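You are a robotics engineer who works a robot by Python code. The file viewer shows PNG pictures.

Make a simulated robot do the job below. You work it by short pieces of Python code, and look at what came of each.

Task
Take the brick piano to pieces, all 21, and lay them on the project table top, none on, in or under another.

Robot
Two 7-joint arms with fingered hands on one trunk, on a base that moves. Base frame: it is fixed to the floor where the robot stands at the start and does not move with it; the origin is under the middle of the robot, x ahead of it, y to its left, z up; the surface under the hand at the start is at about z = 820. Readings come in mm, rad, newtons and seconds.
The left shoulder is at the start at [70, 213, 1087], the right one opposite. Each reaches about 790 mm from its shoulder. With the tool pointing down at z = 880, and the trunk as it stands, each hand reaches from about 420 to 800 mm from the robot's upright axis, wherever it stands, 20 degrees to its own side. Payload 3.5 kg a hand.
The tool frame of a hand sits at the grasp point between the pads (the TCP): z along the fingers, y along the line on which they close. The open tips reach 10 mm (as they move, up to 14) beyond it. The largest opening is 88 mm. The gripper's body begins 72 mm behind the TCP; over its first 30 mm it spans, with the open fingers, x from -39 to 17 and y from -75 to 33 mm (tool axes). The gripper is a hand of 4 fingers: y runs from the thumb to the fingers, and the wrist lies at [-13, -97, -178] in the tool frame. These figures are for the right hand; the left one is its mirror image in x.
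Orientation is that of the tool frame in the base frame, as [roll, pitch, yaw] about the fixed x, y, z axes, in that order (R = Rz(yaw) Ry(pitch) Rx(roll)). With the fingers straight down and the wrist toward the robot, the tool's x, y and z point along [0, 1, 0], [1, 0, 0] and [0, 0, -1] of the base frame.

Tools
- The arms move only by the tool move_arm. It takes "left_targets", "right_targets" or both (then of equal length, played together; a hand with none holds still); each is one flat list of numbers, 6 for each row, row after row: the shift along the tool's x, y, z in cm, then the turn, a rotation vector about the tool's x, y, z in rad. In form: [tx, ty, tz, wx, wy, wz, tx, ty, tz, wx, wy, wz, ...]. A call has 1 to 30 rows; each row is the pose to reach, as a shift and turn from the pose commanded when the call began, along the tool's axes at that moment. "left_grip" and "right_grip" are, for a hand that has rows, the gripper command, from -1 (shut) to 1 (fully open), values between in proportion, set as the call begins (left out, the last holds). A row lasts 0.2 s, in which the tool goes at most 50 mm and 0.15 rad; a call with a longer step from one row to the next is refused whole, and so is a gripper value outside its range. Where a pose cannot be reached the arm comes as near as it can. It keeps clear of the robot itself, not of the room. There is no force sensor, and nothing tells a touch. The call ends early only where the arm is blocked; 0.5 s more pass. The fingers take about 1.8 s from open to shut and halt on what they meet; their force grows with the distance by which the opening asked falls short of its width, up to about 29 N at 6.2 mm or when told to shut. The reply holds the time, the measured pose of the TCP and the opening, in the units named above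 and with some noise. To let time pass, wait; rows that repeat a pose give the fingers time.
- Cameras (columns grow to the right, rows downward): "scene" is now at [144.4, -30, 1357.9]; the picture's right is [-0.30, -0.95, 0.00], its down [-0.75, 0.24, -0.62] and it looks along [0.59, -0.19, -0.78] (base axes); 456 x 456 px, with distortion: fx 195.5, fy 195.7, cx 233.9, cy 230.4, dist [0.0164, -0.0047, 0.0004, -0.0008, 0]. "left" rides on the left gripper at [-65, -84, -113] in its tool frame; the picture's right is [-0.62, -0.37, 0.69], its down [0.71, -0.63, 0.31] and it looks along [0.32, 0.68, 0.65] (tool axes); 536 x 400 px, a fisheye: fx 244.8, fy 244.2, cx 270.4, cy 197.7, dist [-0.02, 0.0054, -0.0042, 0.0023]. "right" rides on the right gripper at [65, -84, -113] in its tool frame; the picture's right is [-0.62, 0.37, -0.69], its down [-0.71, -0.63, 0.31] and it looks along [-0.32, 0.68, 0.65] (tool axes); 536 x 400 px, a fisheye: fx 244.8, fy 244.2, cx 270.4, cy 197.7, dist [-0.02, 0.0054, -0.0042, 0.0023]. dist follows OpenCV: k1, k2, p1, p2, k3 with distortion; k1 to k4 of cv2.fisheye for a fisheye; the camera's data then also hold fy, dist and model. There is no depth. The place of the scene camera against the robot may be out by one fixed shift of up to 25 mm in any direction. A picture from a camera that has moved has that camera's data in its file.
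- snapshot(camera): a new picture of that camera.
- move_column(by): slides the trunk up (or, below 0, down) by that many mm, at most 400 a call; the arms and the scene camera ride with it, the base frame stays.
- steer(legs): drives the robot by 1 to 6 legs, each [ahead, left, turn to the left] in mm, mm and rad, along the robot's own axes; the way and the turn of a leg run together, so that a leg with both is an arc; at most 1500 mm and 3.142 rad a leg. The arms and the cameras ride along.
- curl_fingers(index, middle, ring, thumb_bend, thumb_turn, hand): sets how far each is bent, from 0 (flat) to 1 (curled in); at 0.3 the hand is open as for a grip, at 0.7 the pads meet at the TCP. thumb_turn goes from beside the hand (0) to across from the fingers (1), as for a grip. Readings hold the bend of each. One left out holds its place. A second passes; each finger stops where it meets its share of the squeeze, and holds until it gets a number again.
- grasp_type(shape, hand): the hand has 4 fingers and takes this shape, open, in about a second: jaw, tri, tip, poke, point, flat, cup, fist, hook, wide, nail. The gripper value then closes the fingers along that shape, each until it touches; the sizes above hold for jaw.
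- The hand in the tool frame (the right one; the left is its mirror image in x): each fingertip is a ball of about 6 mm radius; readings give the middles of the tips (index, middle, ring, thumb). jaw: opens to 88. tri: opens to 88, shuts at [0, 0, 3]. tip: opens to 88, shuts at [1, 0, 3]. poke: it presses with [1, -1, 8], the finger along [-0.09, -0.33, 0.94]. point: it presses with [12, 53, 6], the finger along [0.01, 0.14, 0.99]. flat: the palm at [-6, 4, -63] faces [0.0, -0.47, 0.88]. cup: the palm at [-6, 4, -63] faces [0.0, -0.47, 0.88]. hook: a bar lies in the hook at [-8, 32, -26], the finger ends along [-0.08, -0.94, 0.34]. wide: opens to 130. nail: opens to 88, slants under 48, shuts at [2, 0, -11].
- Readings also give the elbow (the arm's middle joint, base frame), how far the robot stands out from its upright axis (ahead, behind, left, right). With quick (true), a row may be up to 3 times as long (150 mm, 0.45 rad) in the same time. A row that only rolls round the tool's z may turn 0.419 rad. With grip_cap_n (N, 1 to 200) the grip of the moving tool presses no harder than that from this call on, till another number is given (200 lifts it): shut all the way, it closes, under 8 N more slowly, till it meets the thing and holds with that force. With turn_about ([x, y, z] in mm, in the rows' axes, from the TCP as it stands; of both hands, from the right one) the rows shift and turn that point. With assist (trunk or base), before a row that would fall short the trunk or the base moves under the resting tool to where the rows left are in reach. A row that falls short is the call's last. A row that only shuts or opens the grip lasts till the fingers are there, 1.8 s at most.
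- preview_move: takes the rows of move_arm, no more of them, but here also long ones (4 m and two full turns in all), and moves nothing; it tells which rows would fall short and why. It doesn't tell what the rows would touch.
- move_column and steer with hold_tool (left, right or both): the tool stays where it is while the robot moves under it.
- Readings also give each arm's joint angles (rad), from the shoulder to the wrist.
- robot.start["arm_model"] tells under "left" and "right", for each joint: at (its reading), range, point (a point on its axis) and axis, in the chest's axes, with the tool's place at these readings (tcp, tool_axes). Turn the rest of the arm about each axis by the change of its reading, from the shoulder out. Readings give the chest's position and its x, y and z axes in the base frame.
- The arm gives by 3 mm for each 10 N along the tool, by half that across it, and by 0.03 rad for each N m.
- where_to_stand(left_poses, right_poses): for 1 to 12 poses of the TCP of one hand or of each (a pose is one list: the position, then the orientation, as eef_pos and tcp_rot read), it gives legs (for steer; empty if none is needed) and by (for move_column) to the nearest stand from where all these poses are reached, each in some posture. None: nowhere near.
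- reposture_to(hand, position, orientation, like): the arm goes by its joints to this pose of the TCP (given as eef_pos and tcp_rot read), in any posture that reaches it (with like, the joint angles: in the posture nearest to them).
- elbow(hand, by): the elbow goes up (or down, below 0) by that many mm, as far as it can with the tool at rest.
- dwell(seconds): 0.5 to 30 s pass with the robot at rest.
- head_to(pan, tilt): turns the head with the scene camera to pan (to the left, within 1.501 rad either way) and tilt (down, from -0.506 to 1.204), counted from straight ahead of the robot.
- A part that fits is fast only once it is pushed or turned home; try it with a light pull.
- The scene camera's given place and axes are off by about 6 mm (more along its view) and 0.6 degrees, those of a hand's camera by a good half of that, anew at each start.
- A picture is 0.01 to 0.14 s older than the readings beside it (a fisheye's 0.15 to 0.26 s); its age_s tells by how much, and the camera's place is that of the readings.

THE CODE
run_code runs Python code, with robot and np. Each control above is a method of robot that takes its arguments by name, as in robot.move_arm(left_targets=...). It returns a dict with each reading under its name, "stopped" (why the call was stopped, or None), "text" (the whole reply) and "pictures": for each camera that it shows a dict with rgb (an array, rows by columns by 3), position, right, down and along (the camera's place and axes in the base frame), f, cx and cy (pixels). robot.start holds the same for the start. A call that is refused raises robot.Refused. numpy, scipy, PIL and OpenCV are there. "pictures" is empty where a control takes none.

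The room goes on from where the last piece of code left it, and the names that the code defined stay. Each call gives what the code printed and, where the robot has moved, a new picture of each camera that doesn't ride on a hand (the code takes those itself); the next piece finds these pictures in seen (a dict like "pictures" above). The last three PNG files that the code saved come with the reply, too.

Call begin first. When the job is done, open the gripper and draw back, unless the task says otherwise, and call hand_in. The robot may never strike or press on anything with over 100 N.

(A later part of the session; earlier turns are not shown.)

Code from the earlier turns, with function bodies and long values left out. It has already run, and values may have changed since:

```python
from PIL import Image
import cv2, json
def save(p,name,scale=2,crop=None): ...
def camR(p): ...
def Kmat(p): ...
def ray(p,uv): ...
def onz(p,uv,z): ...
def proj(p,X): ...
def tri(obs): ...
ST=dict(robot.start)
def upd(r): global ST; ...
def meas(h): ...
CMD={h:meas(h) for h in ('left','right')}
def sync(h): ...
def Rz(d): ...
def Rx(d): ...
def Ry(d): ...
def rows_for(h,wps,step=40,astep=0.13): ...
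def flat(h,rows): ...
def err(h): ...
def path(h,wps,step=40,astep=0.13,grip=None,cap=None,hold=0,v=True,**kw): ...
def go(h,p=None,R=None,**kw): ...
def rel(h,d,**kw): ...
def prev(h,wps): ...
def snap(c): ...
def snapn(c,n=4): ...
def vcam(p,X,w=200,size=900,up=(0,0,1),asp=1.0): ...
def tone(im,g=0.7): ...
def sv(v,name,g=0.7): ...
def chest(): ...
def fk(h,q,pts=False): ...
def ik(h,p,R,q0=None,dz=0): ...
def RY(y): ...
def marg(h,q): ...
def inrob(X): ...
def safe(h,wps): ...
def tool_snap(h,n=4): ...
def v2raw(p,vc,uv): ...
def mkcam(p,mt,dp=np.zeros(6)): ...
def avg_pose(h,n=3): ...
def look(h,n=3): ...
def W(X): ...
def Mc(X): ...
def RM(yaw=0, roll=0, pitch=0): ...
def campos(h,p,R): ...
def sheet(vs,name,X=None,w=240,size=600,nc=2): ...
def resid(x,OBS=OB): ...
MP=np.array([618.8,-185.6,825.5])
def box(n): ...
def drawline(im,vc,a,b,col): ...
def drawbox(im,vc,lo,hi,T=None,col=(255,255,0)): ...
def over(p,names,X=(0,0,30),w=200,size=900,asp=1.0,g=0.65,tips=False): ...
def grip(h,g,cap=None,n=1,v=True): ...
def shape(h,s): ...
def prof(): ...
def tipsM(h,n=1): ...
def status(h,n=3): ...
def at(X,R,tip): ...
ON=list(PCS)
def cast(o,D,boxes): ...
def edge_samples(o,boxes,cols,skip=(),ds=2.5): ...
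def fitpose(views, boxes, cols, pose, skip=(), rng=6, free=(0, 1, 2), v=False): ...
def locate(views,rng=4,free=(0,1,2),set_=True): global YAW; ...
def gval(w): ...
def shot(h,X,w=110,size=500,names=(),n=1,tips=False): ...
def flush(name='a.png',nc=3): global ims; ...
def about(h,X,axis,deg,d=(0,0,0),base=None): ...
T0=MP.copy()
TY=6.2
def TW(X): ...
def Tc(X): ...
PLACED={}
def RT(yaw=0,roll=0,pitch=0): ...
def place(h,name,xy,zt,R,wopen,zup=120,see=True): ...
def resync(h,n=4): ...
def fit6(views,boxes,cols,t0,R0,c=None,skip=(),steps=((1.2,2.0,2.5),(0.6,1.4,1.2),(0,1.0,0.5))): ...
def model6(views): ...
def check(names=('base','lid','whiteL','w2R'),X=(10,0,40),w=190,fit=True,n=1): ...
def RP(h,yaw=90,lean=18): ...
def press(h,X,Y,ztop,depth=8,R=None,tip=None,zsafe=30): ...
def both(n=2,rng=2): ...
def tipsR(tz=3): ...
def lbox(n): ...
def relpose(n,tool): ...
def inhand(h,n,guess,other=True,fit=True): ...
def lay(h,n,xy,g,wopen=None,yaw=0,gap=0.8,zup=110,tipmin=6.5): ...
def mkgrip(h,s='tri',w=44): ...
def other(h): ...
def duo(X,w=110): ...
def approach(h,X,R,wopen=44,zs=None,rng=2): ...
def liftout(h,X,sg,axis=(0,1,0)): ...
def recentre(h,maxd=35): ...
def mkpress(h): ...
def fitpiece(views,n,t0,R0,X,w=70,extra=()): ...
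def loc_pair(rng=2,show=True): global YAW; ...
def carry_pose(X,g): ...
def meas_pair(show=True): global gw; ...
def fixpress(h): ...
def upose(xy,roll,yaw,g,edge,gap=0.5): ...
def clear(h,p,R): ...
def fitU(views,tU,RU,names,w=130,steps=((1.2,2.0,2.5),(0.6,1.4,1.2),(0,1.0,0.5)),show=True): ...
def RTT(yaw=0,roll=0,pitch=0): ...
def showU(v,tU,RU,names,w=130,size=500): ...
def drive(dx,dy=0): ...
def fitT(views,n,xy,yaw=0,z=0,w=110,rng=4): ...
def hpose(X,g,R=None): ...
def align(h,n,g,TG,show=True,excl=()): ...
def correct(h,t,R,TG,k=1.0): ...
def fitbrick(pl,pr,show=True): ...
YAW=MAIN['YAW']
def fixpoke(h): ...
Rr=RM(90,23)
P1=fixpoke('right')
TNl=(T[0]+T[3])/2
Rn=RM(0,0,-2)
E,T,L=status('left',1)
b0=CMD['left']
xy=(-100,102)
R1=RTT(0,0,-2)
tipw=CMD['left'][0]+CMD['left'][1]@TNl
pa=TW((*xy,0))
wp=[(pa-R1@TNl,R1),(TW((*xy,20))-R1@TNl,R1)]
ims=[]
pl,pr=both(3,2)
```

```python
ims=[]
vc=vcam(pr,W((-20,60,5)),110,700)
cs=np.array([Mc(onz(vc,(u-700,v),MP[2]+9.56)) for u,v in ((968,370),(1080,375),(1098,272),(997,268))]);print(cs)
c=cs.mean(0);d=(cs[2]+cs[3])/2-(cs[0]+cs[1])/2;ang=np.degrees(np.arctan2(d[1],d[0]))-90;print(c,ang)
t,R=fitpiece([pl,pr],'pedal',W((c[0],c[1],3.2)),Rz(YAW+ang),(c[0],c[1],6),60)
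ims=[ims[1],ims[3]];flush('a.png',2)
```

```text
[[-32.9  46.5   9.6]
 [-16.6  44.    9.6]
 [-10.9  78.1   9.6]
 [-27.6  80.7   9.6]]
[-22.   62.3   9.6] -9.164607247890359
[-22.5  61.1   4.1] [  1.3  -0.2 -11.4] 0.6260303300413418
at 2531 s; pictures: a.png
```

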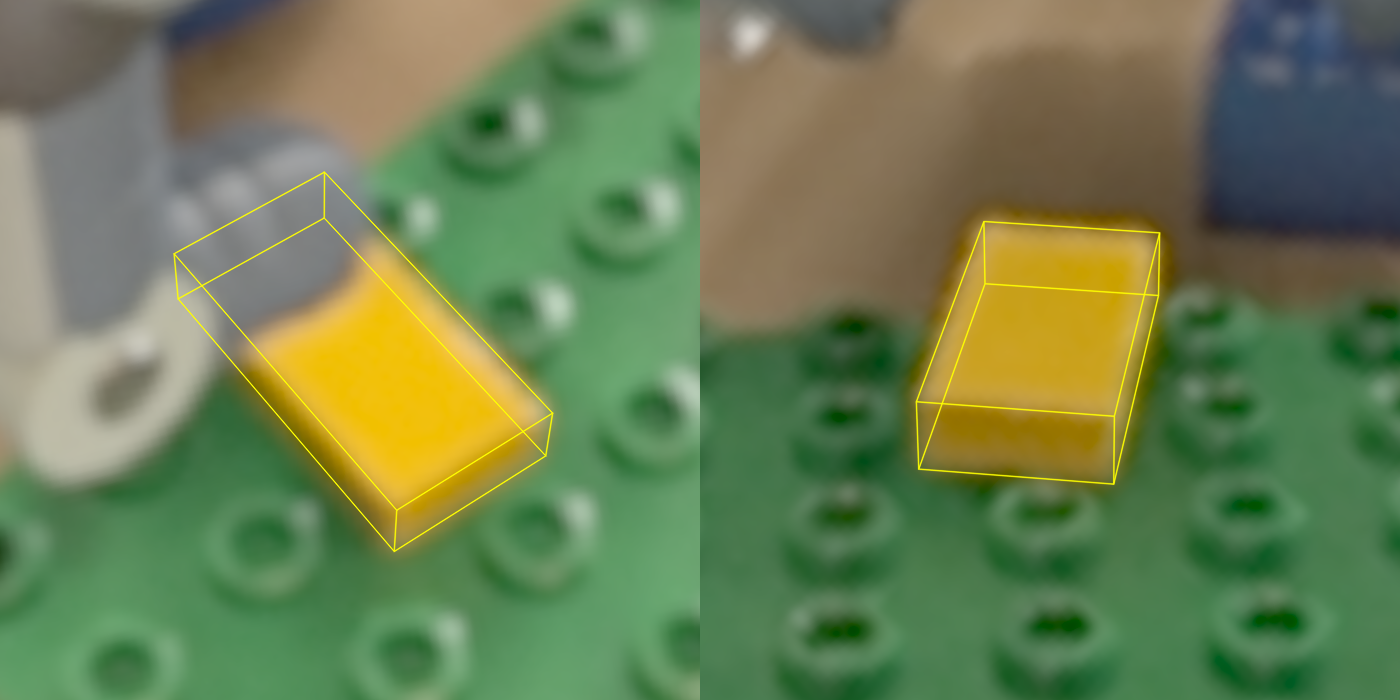

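```python
ims=[]
go('right',at((10,-70,70),Rr,P1),Rr,step=20,v=False)
grip('left',gval(24),n=2,v=False);T=np.array(ST['left_fingertips']);TNl=(T[0]+T[3])/2
Rn=RM(-11,0,-2);Xt=np.array([-22.5,61.1,0])
go('left',at(Xt+[0,0,24],Rn,TNl),Rn,step=8,v=False);resync('left',3)
go('left',at(Xt+[0,0,14],Rn,TNl),Rn,step=4,v=False);E,T,L=status('left',2)
go('left',at(Xt+[0,0,10.0]-E,Rn,TNl),Rn,step=3,v=False);E,T,L=status('left',1)
grip('left',gval(5),cap=5,n=7);status('left',1)
rel('left',(0,0,8),step=3,v=False);status('left',1)
shot('left',Xt+[0,0,12],80)
if ST['left_opening']>8:
    xy=(-100,104);R1=RTT(0,0,-2)
    tipw=CMD['left'][0]+CMD['left'][1]@TNl
    pa=TW((*xy,0));pa[2]=tipw[2]
    path('left',[(pa-R1@TNl,R1),(TW((*xy,8.8))-[0,0,E[2]]-R1@TNl,R1)],step=9,astep=0.06,v=False);print(ST['left_opening'],err('left')[0])
    shot('left',Mc(TW((*xy,5))),100)
    grip('left',gval(30),n=4)
    rel('left',(0,0,35),step=8,v=False)
    shot('left',Mc(TW((*xy,5))),130);PLACED['pedal']=xy
flush('a.png',3)
```

```text
left cmd [-21.3  62.6   2.5] err [ 0.3  1.2 -0.9] ang [-0.1  0.2  0.1] open 23.8 | idx [-4.5 58.2 12.7] mid [-23.5  71.3  40.1] th [-40.7  66.7  12. ] | loc [ -2.3  17.6 -10.5] [ -0.8 -19.5 -11. ]
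left cmd [-21.7  61.4  -0.6] err [ 0.6 -0.8  0.6] ang [-0.1  0.1  0.1] open 24.3 | idx [-4.6 55.1 11.1] mid [-23.7  68.2  38.4] th [-40.   63.   11.3] | loc [ -2.3  17.6 -10.5] [ -1.2 -18.7 -11.9]
left grip -0.8863636363636364 open 12.2 tips [[-2.5, 11.4, -11.1], [7.0, -2.3, -45.8], [21.0, -5.9, -51.7], [-1.5, -14.1, -12.0]] bend [0.73, 0.98, 1.0, 0.5, 1.0] None
left cmd [-21.7  61.4  -0.6] err [ 1.7 -1.  -0.8] ang [-0.1  0.1  0.1] open 12.1 | idx [-9.6 55.9 10.1] mid [-22.3  68.1  47.4] th [-34.5  61.7  10.1] | loc [ -2.5  11.4 -11.1] [ -1.5 -14.1 -12. ]
left cmd [-21.7  61.4   7.4] err [ 0.3  0.4 -2.6] ang [-0.1  0.2  0.1] open 11.0 | idx [-11.3  58.   15.4] mid [-23.6  69.5  53.6] th [-35.9  63.   16.4] | loc [ -1.8  11.  -10.3] [ -1.5 -14.1 -12. ]
11.0 [ 0.4  0.2 -2.2]
left grip -0.31818181818181823 open 29.7 tips [[-2.6, 20.7, -9.8], [6.6, -2.9, -39.6], [20.2, -6.2, -46.8], [-1.3, -21.5, -12.1]] bend [0.67, 0.93, 0.95, 0.47, 1.0] None
at 2551 s; pictures: scene, a.png
```

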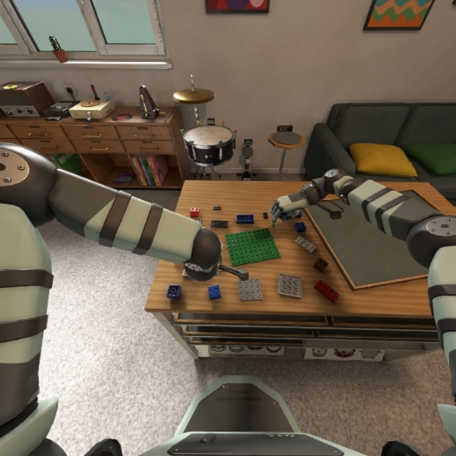

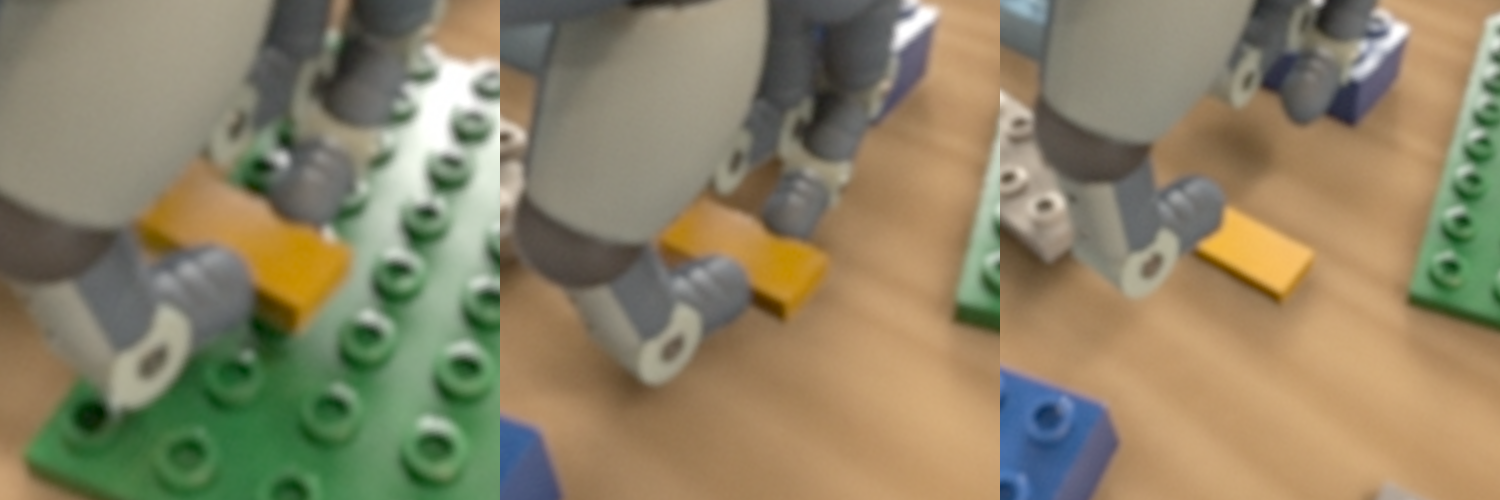

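```python
ims=[]
rel('left',(0,0,60),step=20,v=False);rel('right',(0,0,50),step=20,v=False)
shape('left','jaw');shape('right','jaw');upd(robot.dwell(seconds=1))
def topview(p,x0=-240,x1=200,y0=-300,y1=290,s=2.0,z=8):
    xs=np.arange(x1,x0,-1/s);ys=np.arange(y1,y0,-1/s);Xg,Yg=np.meshgrid(xs,ys,indexing='ij')
    P=np.c_[Xg.ravel(),Yg.ravel(),np.full(Xg.size,z)]@Rz(TY).T+T0
    m=proj(p,P).reshape(*Xg.shape,2).astype(np.float32)
    return tone(cv2.remap(np.asarray(p['rgb'],np.float32),m[...,0],m[...,1],cv2.INTER_CUBIC),0.7)
wl_=[(TW((0,235,190)),RTT(-15,-12,0))];wr_=[(TW((0,-200,190)),RTT(15,12,0))]
safe('left',wl_);path('left',wl_,step=30,v=False);safe('right',wr_);path('right',wr_,step=30,v=False)
pl=look('left',3);pr=look('right',3)
Image.fromarray(topview(pl)).save('a.png');Image.fromarray(topview(pr)).save('b.png')
```

```text
left jaw 80.5 [[-3.7, 48.4, 2.5], [8.7, 46.9, 4.4], [22.6, 45.0, 2.7], [-1.1, -47.9, 3.1]] [0.32, 0.32, 0.35, 0.35, 0.97]
right jaw 78.6 [[5.6, 49.3, 2.0], [-8.0, 44.2, 3.8], [-23.0, 45.3, 1.2], [-0.1, -48.2, 2.6]] [0.32, 0.35, 0.35, 0.34, 0.98]
at 2564 s; pictures: scene, a.png, b.png
```

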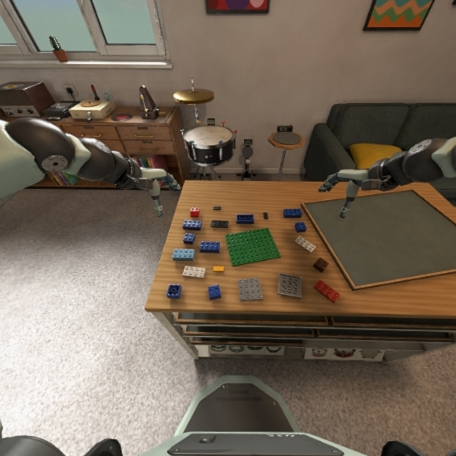

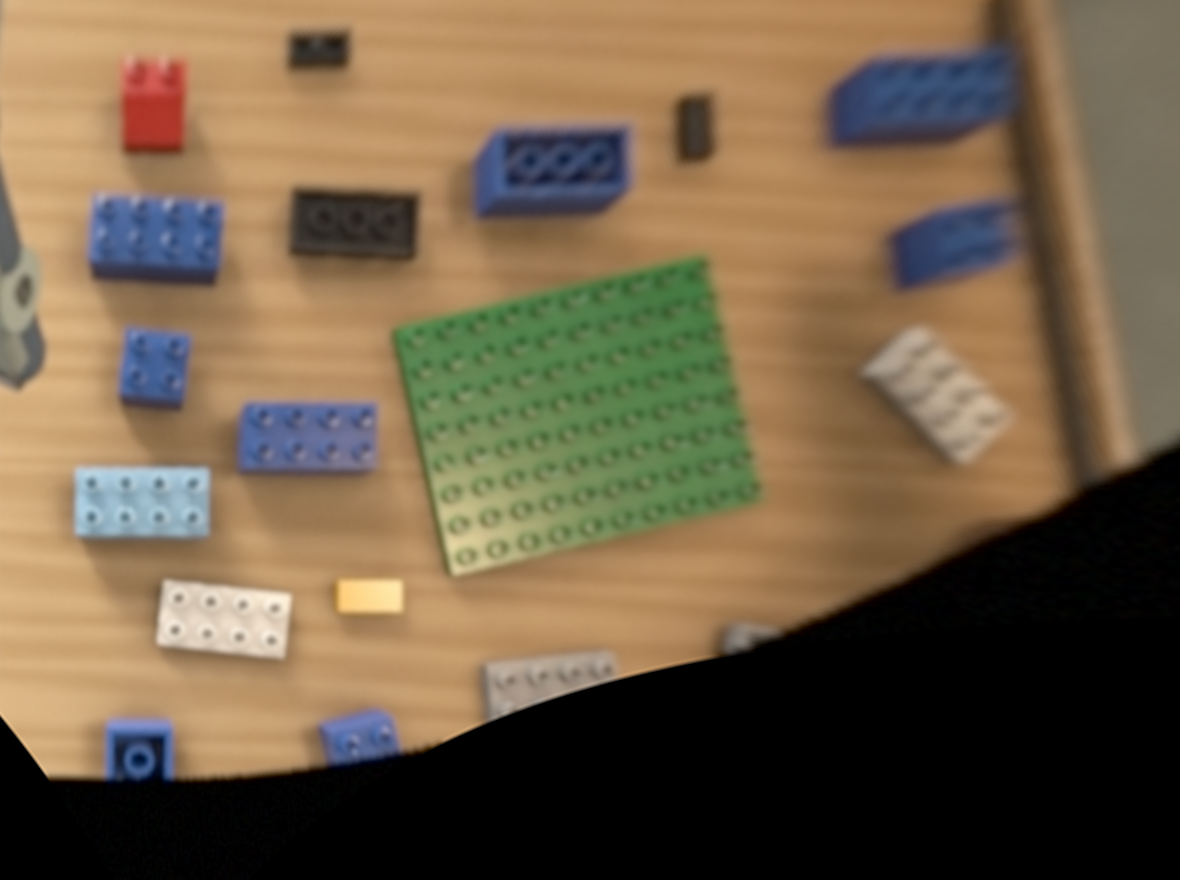

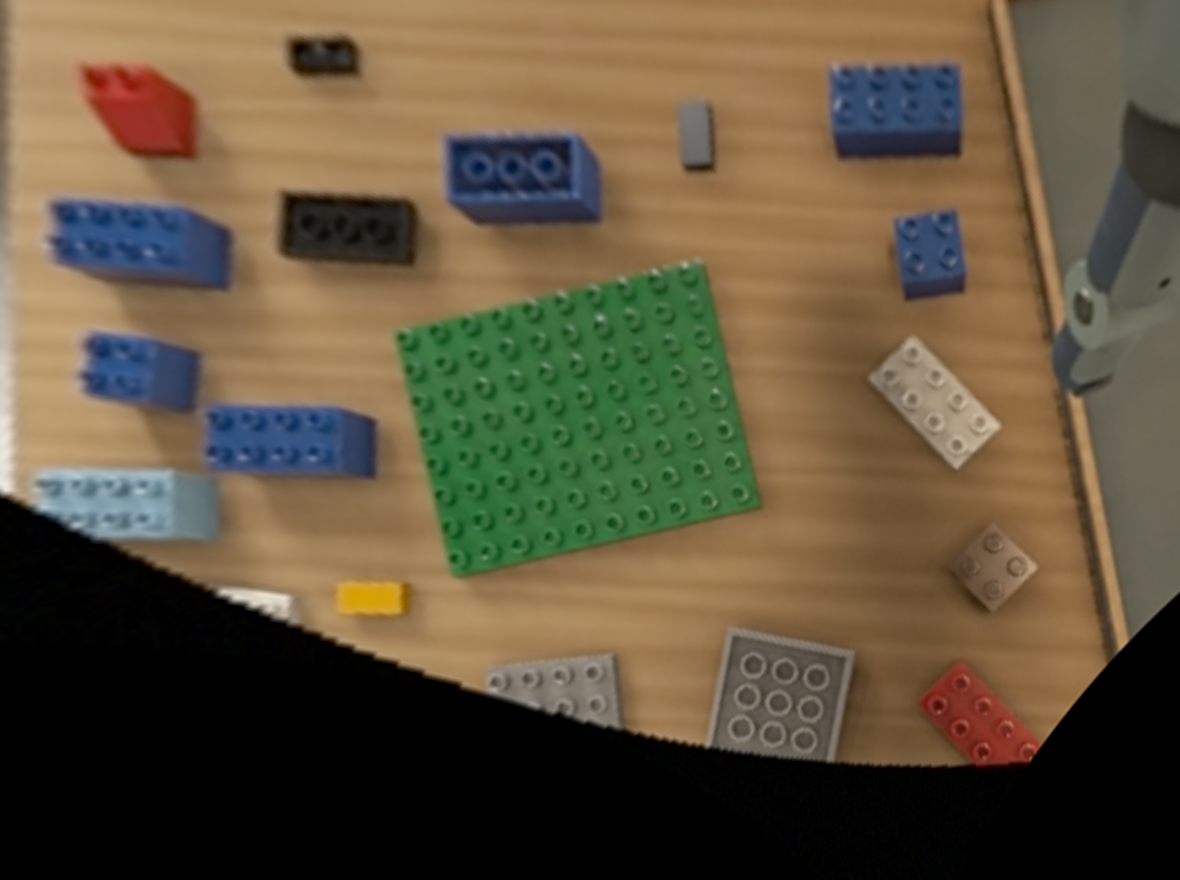

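```python
grip('left',1,cap=200,n=2,v=False);grip('right',1,cap=200,n=2,v=False)
drive(-150)
pl=look('left',3);pr=look('right',3)
Image.fromarray(np.hstack([topview(pl,s=1.4,x0=-250),topview(pr,s=1.4,x0=-250)])).save('a.png')
drive(-100)
r=robot.snapshot(camera='scene');Image.fromarray(r['pictures']['scene']['rgb']).resize((912,912),Image.LANCZOS).save('b.png')
print(Tc(ST['left_eef_pos']),Tc(ST['right_eef_pos']),ST['left_opening'],ST['right_opening'])
```

```text
None [-88.1, -236.0, 1087.9]
None [-186.9, -247.4, 1087.7]
[-250.2  231.2  189. ] [-248.9 -203.3  190.7] 86.7 79.4
at 2584 s; pictures: scene, a.png, b.png
```

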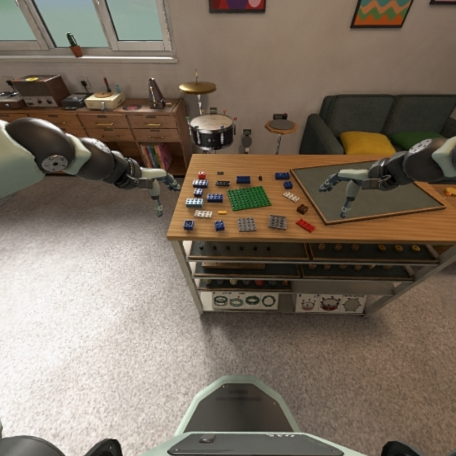

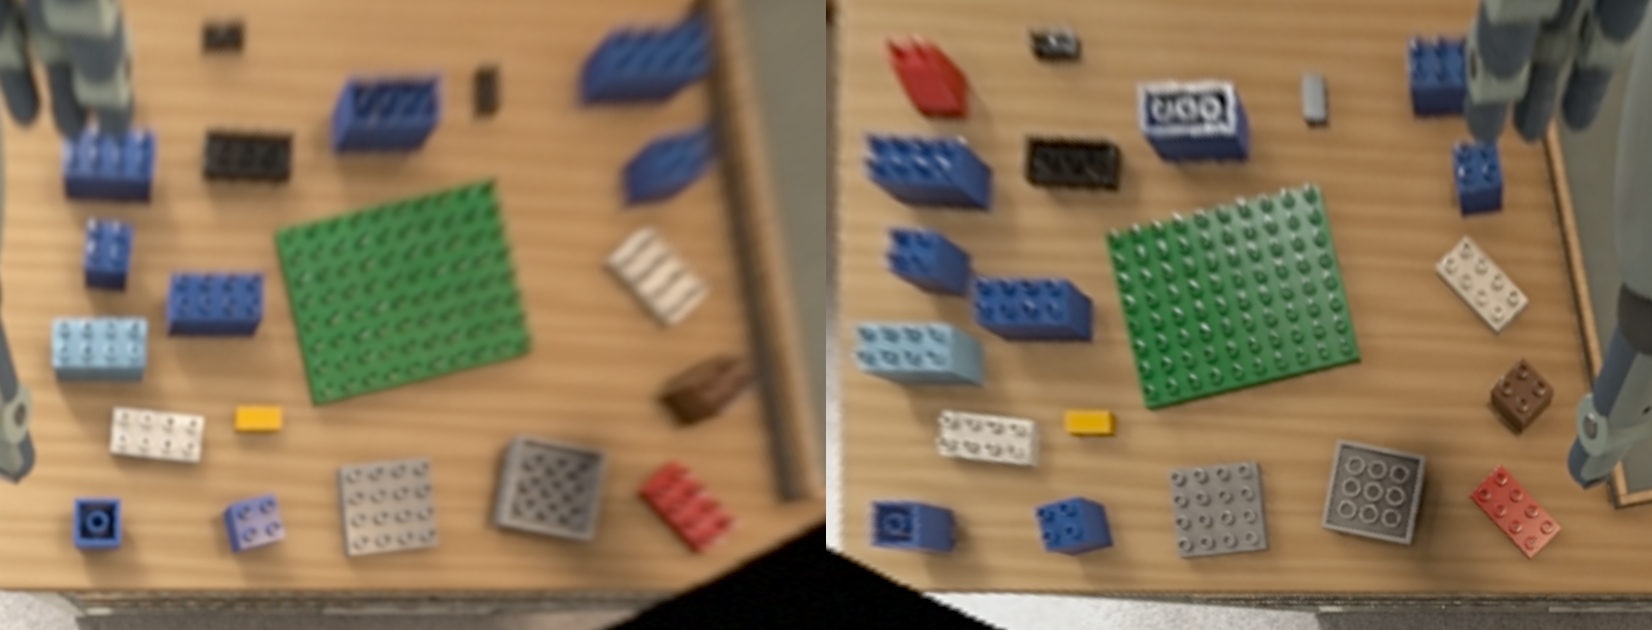

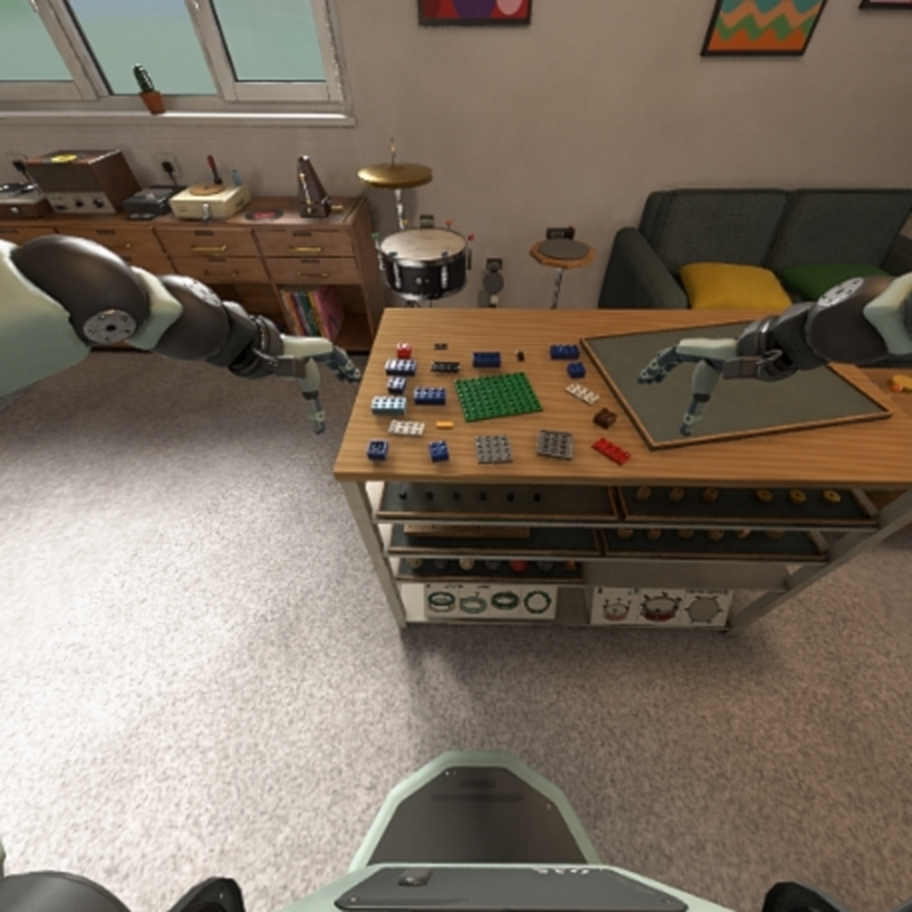

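Request:
hand_in()

```text
Handed in.
```

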